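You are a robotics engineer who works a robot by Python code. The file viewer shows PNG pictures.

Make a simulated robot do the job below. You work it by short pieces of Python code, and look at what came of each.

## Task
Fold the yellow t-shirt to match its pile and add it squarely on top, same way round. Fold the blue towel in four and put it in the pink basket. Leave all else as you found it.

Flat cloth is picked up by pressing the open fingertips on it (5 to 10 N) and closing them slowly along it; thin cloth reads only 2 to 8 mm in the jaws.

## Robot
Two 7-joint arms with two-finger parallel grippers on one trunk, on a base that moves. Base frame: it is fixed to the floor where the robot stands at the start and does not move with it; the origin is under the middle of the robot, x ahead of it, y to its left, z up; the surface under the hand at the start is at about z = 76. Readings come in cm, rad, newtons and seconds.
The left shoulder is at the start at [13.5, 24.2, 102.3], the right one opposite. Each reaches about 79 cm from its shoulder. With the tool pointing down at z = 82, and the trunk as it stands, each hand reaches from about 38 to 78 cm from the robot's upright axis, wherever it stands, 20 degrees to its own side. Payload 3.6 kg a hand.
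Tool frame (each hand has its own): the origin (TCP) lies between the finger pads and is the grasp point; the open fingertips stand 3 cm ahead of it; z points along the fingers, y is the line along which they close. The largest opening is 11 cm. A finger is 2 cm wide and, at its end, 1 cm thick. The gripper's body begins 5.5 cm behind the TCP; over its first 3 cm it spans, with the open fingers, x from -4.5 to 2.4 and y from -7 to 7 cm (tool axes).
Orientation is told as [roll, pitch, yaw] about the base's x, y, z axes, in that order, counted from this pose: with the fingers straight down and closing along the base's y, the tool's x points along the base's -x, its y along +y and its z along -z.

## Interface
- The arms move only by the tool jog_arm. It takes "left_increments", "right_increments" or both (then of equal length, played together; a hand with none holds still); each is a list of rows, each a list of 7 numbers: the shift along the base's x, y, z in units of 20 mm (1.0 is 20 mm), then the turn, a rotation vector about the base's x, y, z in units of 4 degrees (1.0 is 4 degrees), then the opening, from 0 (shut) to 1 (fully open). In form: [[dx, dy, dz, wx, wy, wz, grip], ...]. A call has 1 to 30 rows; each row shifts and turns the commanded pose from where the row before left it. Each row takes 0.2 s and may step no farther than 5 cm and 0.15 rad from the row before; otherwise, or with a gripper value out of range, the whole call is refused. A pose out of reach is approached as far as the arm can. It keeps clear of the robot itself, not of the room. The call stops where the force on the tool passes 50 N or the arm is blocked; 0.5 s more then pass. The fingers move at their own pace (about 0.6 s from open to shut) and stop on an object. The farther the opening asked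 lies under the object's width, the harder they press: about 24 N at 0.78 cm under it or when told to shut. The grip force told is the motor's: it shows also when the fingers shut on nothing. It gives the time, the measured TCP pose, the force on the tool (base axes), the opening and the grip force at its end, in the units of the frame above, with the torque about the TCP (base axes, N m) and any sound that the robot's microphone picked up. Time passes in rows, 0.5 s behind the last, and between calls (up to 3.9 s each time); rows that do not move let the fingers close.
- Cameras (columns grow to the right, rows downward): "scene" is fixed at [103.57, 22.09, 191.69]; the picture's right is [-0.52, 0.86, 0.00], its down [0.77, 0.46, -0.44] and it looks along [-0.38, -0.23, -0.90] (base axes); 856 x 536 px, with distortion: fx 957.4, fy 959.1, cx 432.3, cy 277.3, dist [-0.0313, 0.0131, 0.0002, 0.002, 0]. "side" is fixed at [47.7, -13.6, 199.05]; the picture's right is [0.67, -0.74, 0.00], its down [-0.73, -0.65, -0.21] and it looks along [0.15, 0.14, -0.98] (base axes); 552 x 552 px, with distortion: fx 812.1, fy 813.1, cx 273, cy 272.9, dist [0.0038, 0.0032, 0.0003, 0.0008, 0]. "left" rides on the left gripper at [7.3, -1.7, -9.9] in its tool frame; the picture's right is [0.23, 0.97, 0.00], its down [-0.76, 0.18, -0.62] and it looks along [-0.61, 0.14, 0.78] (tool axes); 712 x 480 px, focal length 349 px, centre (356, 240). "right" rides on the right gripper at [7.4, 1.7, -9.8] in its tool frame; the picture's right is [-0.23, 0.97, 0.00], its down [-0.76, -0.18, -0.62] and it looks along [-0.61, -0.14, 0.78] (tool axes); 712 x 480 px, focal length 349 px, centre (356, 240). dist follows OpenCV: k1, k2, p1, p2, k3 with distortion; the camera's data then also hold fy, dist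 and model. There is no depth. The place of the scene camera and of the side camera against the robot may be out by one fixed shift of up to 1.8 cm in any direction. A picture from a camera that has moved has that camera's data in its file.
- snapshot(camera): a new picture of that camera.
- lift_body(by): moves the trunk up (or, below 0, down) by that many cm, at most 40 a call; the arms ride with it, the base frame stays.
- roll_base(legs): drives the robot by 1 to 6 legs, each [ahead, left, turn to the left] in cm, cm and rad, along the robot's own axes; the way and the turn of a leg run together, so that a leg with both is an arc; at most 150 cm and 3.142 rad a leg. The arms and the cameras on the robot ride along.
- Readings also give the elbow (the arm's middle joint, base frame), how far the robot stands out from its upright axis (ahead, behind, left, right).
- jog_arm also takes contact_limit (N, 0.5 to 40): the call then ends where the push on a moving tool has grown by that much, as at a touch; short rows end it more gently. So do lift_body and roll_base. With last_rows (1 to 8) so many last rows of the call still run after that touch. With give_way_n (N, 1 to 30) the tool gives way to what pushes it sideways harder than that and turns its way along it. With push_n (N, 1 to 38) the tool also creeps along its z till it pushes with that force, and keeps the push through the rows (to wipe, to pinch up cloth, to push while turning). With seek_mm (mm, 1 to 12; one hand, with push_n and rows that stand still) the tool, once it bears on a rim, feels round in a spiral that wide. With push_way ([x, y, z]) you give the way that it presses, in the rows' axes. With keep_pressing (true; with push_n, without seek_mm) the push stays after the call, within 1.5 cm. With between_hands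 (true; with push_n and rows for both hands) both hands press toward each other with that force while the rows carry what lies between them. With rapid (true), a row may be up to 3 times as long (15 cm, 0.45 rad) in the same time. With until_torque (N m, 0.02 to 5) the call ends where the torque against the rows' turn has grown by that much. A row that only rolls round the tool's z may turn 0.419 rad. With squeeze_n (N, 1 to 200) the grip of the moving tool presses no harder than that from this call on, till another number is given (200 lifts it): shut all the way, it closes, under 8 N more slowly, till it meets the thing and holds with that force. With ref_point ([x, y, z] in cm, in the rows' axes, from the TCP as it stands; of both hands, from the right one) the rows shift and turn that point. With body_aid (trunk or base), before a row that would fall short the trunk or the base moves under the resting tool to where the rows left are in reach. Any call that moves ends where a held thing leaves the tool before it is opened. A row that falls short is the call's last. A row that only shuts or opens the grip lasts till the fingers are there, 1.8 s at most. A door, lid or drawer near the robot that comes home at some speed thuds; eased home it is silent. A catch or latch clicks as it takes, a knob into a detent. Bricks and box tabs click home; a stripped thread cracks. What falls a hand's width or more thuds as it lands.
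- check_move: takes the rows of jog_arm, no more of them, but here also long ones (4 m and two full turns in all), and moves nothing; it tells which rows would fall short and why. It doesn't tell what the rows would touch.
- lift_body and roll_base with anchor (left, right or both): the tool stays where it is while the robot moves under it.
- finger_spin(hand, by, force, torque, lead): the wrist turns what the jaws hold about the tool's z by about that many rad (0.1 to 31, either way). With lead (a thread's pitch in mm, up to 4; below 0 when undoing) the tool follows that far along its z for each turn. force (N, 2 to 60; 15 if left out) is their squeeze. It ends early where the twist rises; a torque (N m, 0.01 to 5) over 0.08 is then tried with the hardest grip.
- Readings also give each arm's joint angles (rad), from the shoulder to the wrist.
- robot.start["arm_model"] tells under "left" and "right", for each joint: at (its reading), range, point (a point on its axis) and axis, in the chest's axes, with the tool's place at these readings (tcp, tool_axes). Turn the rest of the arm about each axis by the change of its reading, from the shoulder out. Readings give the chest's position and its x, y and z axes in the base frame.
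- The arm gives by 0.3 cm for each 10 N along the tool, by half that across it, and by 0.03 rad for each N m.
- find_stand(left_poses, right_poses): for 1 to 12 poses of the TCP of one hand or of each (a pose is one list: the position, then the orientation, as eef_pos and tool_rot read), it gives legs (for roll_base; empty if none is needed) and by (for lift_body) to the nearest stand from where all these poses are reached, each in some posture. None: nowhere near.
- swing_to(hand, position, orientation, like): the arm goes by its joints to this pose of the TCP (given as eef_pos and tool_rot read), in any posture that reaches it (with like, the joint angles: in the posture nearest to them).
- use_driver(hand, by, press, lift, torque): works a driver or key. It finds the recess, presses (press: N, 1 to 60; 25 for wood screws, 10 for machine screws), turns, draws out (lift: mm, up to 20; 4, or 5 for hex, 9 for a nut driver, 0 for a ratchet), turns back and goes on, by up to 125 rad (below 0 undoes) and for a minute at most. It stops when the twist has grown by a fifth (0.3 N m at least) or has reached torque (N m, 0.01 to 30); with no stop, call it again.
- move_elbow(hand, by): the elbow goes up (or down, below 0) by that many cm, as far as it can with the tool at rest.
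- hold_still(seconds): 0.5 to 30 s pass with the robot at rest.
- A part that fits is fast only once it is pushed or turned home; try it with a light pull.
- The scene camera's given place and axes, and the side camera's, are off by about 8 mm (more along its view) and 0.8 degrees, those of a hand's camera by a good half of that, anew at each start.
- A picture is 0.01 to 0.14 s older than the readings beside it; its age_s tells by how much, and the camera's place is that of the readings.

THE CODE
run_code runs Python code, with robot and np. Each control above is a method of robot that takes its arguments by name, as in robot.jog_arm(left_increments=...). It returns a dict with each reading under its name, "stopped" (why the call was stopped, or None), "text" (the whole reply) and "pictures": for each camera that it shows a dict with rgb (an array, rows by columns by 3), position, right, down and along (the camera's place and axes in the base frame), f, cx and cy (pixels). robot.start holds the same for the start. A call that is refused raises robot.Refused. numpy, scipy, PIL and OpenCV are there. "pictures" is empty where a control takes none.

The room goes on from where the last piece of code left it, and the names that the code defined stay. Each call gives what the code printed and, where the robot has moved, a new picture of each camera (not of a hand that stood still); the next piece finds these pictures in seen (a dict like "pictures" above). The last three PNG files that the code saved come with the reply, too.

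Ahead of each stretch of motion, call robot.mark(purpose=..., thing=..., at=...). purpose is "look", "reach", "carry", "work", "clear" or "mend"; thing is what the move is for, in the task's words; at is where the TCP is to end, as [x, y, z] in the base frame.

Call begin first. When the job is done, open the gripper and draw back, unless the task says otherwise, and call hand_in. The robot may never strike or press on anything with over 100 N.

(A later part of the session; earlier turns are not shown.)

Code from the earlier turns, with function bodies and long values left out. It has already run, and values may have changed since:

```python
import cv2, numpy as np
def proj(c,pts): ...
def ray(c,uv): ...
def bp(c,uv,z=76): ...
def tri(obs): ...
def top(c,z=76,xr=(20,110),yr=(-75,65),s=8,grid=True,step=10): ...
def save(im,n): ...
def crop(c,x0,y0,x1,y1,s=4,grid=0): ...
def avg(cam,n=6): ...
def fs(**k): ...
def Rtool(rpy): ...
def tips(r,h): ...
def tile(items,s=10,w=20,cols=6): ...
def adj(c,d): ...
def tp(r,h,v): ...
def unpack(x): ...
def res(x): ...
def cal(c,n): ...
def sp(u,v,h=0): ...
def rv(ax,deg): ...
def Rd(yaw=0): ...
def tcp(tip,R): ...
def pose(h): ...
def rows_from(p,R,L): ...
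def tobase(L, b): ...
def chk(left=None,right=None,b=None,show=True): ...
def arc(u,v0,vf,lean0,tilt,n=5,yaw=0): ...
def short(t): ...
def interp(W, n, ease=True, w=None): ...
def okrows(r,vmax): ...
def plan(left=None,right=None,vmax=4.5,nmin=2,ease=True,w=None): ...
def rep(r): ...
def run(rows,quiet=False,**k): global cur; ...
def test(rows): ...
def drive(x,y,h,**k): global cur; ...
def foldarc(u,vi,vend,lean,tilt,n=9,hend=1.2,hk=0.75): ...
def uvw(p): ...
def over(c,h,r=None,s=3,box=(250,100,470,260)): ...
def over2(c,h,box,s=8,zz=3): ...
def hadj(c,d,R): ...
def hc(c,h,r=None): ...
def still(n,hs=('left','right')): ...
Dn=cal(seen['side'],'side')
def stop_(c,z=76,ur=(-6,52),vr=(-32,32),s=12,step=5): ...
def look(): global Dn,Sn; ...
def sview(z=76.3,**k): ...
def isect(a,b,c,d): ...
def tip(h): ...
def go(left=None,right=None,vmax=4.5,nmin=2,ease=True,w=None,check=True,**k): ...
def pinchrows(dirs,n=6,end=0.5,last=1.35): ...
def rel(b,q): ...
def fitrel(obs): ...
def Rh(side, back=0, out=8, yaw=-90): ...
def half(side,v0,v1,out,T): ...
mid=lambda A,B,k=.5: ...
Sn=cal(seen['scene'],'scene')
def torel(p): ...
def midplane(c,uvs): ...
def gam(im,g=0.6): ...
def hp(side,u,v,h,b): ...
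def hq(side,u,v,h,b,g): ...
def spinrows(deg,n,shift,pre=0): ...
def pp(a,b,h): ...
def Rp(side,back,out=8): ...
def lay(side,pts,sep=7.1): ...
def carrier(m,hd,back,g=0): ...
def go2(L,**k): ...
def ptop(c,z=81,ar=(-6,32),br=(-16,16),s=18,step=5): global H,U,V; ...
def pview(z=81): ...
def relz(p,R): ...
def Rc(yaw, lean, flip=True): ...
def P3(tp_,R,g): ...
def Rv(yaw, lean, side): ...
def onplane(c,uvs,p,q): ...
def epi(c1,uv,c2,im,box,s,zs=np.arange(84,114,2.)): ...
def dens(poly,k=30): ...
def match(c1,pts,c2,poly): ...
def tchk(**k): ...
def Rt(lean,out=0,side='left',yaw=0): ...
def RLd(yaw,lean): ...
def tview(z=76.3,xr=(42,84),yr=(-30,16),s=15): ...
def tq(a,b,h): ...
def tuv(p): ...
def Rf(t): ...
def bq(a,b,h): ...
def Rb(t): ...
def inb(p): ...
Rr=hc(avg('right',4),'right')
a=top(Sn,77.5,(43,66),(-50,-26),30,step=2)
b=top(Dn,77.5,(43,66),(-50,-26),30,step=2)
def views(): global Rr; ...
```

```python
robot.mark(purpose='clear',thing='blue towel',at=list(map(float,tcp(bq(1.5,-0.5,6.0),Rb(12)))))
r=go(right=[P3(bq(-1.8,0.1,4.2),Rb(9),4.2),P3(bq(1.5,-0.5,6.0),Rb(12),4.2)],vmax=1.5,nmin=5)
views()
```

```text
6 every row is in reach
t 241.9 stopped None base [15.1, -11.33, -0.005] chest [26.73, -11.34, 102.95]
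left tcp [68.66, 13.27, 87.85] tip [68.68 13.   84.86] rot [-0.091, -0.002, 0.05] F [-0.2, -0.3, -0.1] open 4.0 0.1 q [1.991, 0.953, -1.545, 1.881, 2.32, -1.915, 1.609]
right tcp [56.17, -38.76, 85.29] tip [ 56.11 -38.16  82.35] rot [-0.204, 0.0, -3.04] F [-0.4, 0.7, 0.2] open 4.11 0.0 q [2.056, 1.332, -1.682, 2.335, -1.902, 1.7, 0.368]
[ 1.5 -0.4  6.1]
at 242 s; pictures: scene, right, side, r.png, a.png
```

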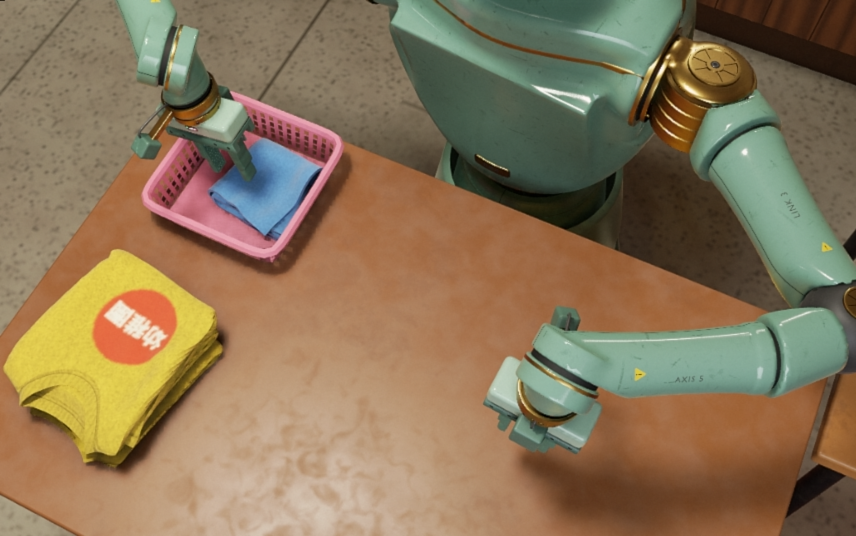

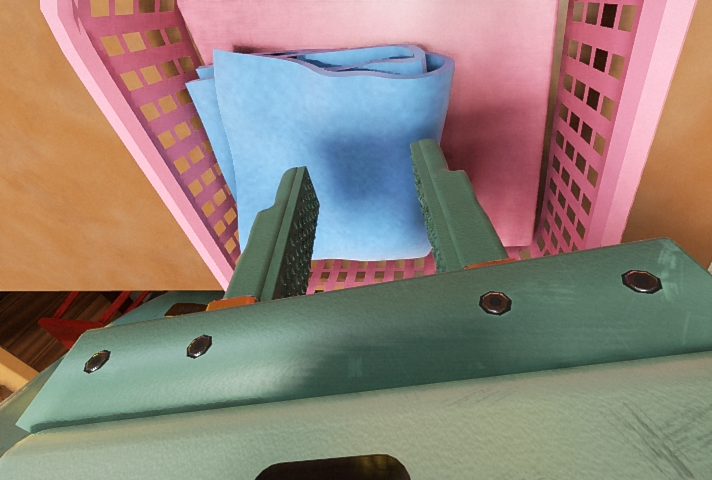

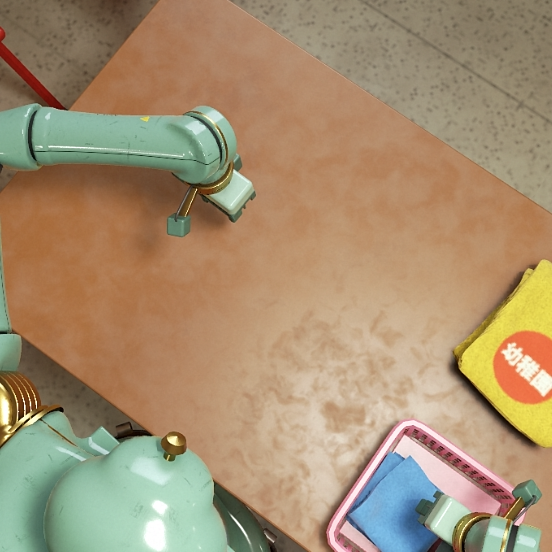

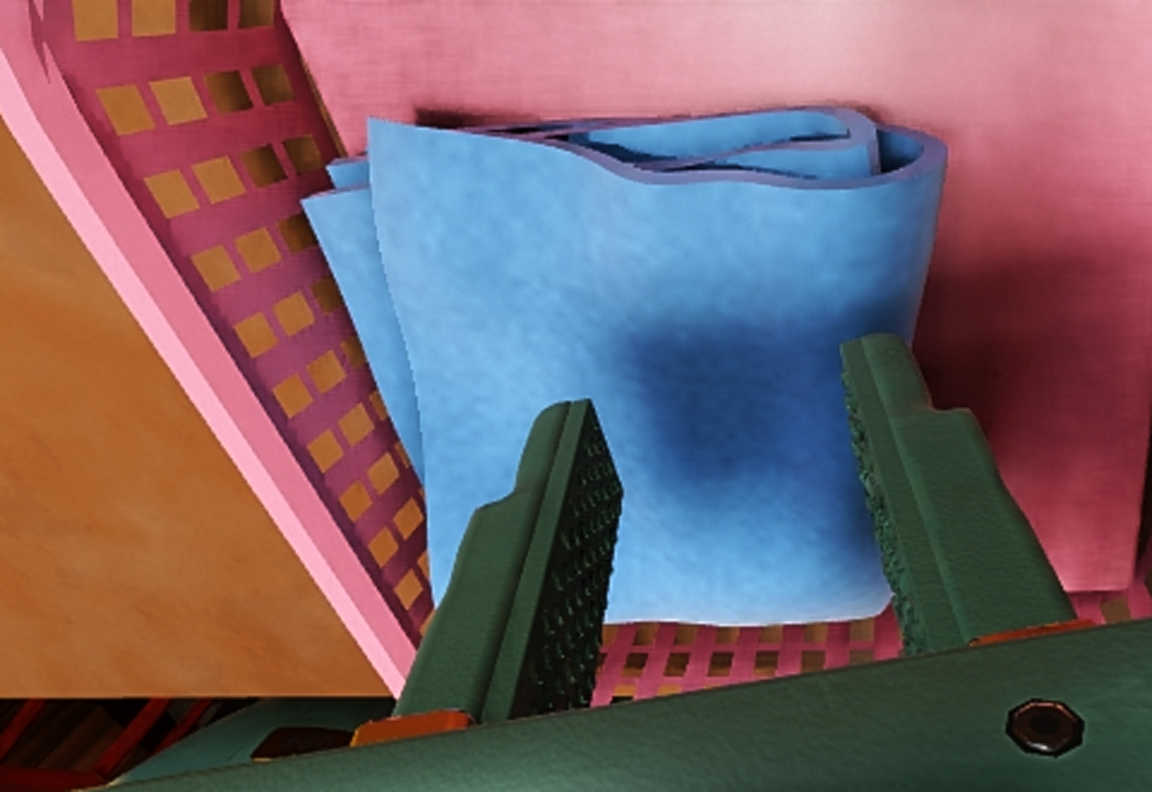

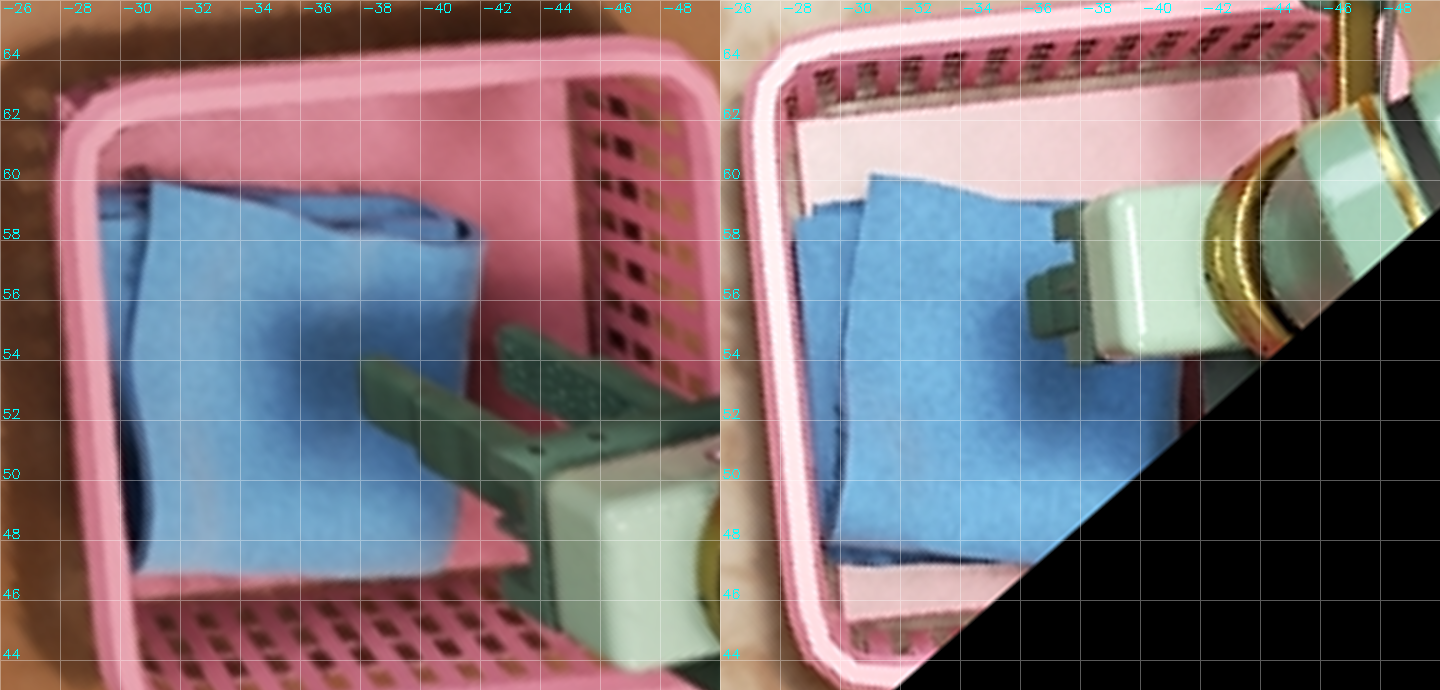

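```python
T=bq(1.5,-9,19)
robot.mark(purpose='clear',thing='blue towel',at=list(map(float,tcp(T,Rb(18)))))
r=go(right=[P3(bq(1.5,-2.5,12),Rb(14),6),P3(T,Rb(18),8)],vmax=3.5,nmin=5)
views()
pview(80) if False else None
S=avg('scene',4); save(gam(crop(S,0,70,360,480,3),0.9),'b.png')
```

```text
7 every row is in reach
t 243.8 stopped None base [15.1, -11.33, -0.005] chest [26.74, -11.34, 102.94]
left tcp [68.67, 13.28, 87.84] tip [68.69 13.01 84.85] rot [-0.091, -0.002, 0.05] F [-0.1, -0.3, -0.1] open 4.0 0.2 q [1.991, 0.953, -1.545, 1.881, 2.32, -1.915, 1.609]
right tcp [56.98, -47.65, 98.15] tip [ 56.88 -46.72  95.3 ] rot [-0.316, -0.004, -3.044] F [-0.3, 1.0, 0.5] open 8.01 0.1 q [2.285, 1.457, -1.51, 2.018, -1.845, 2.241, -0.211]
[ 1.4 -9.  19. ]
at 244 s; pictures: scene, right, side, r.png, a.png, b.png
```

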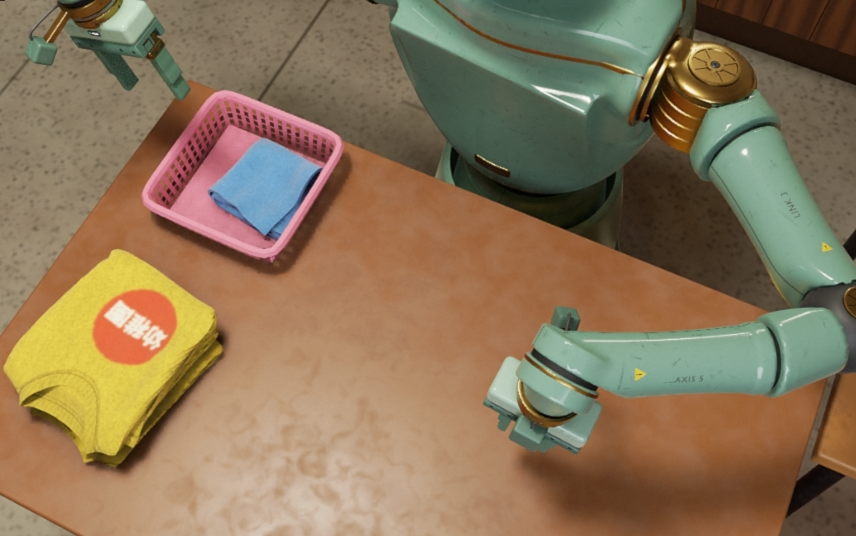

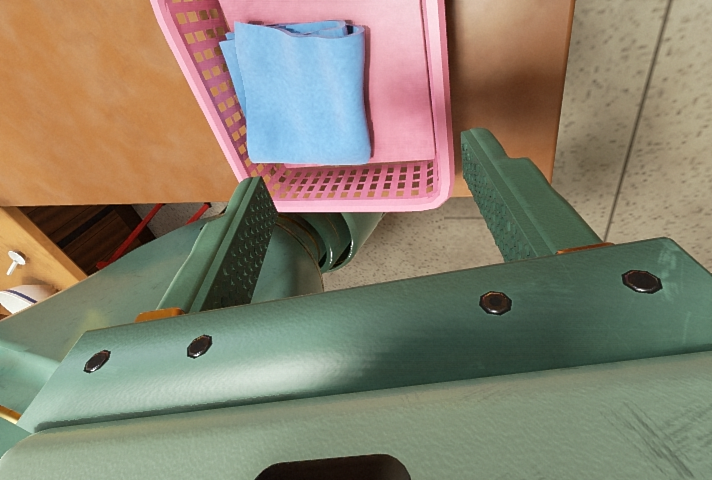

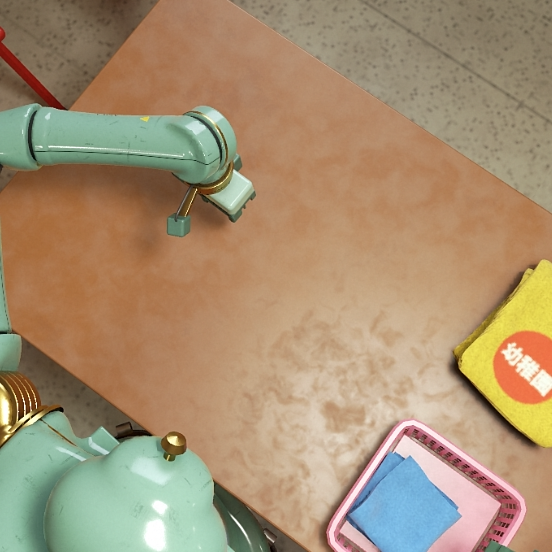

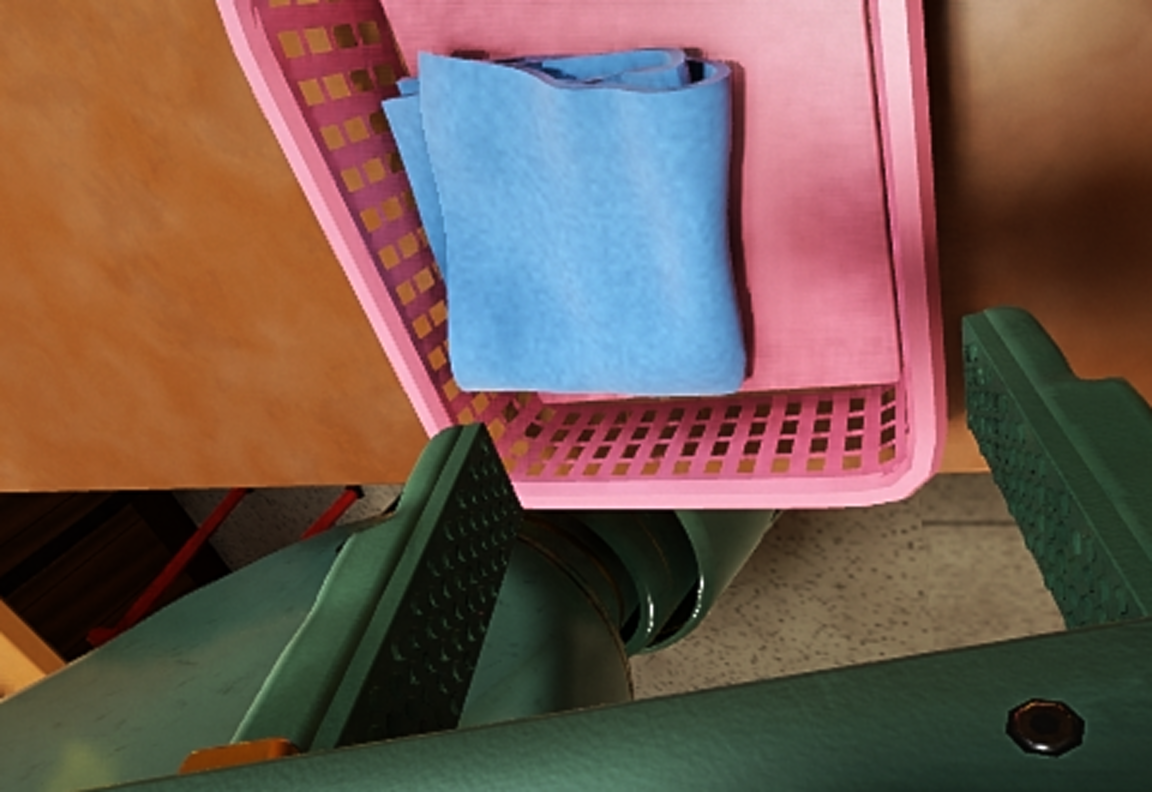

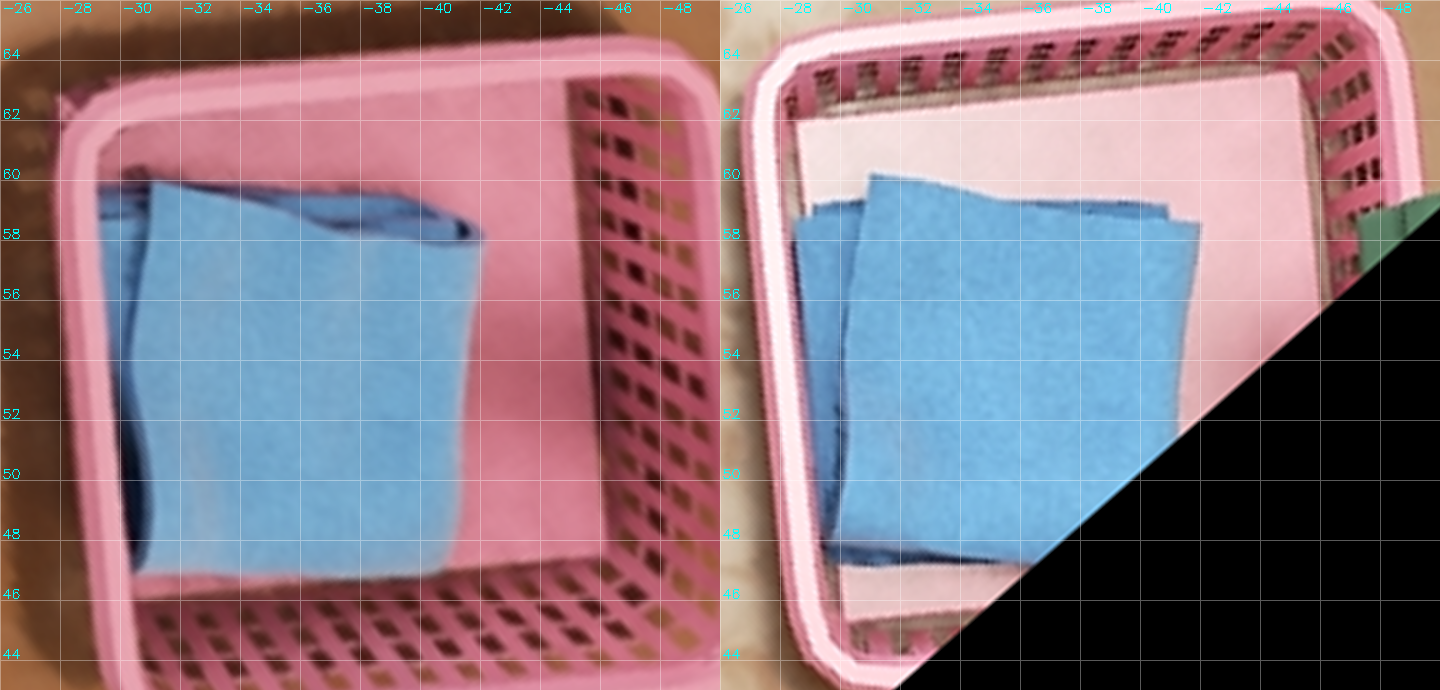

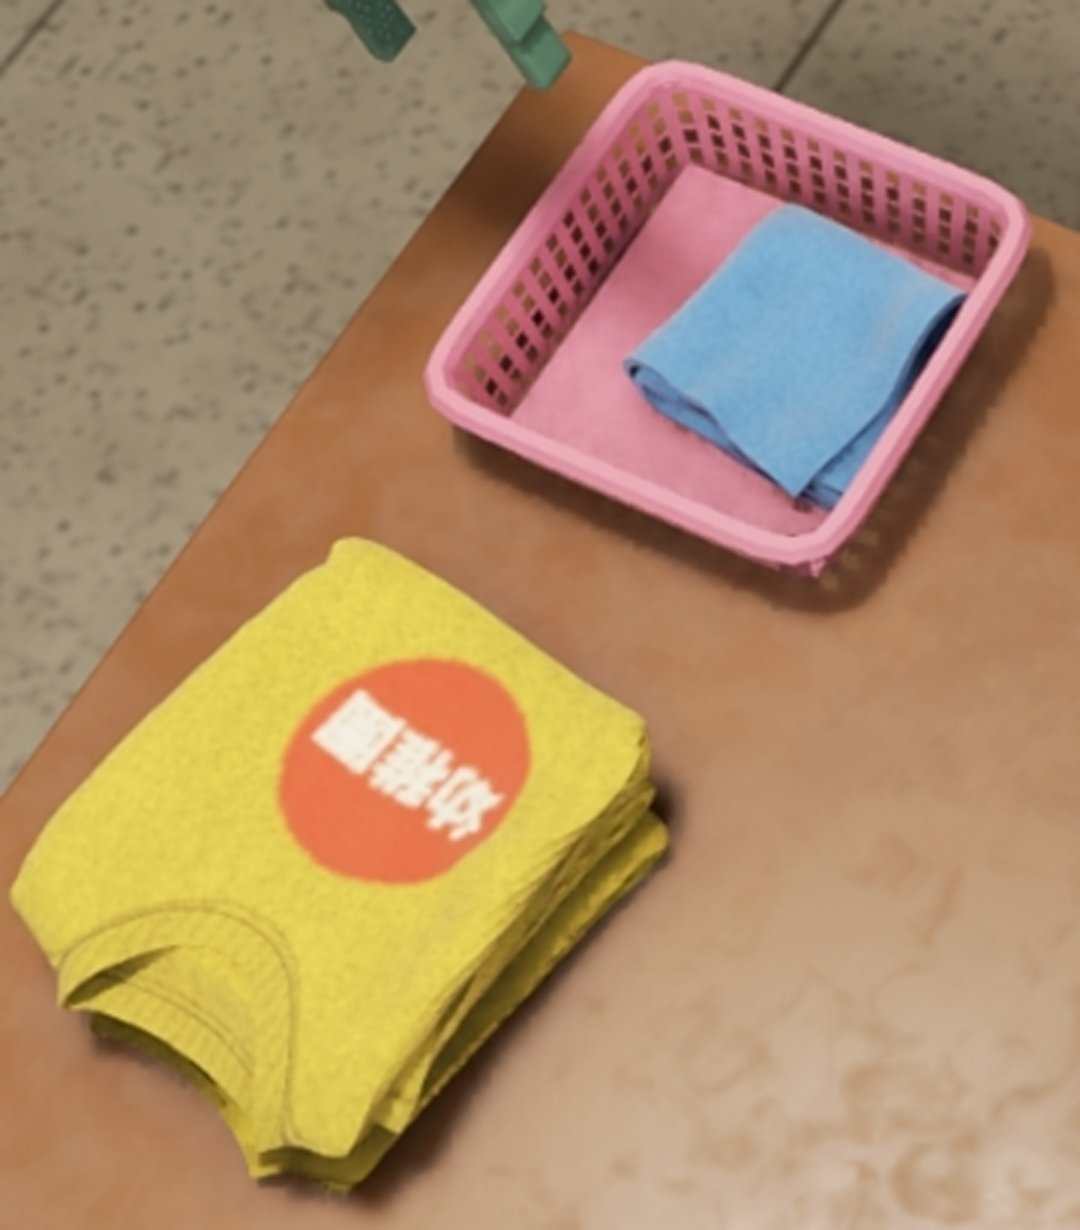

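```python
s0=robot.start['pictures']['scene']['rgb']; s1=avg('scene',3)['rgb']
save(np.vstack([s0,s1]),'a.png')
```

```text
at 244 s; pictures: a.png
```

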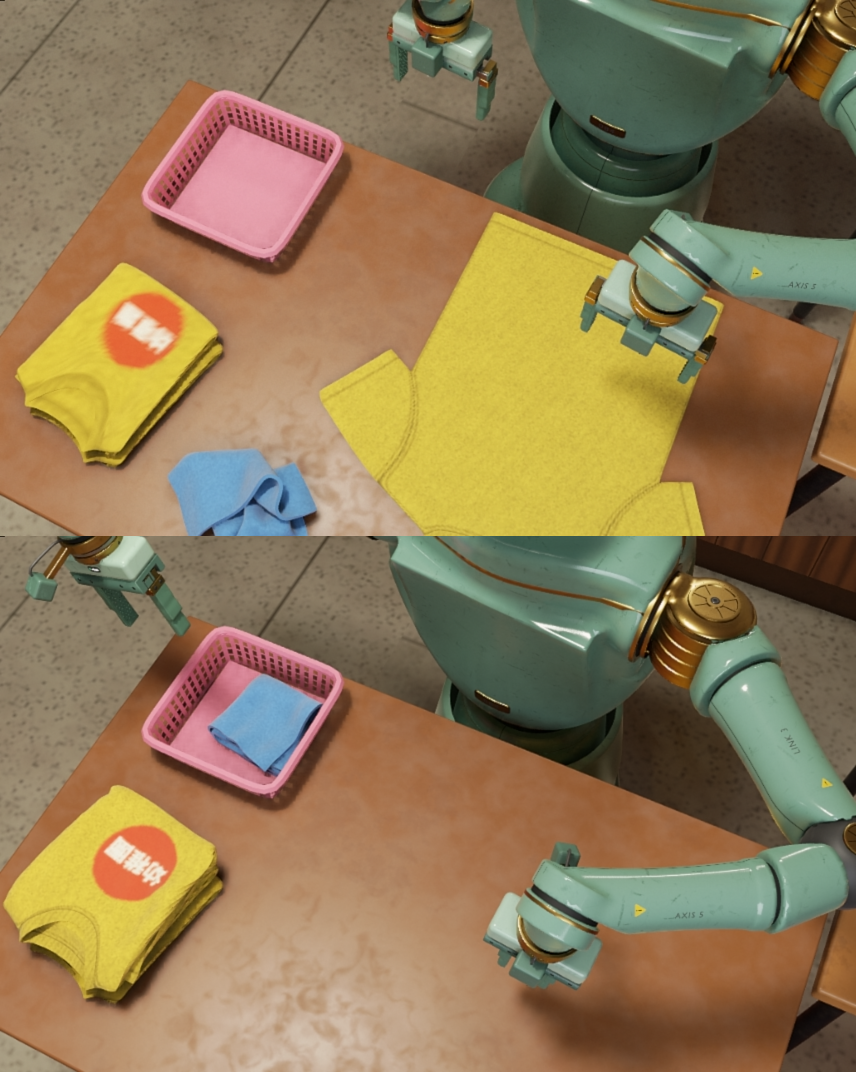

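Request:
hand_in()

```text
Handed in.
```

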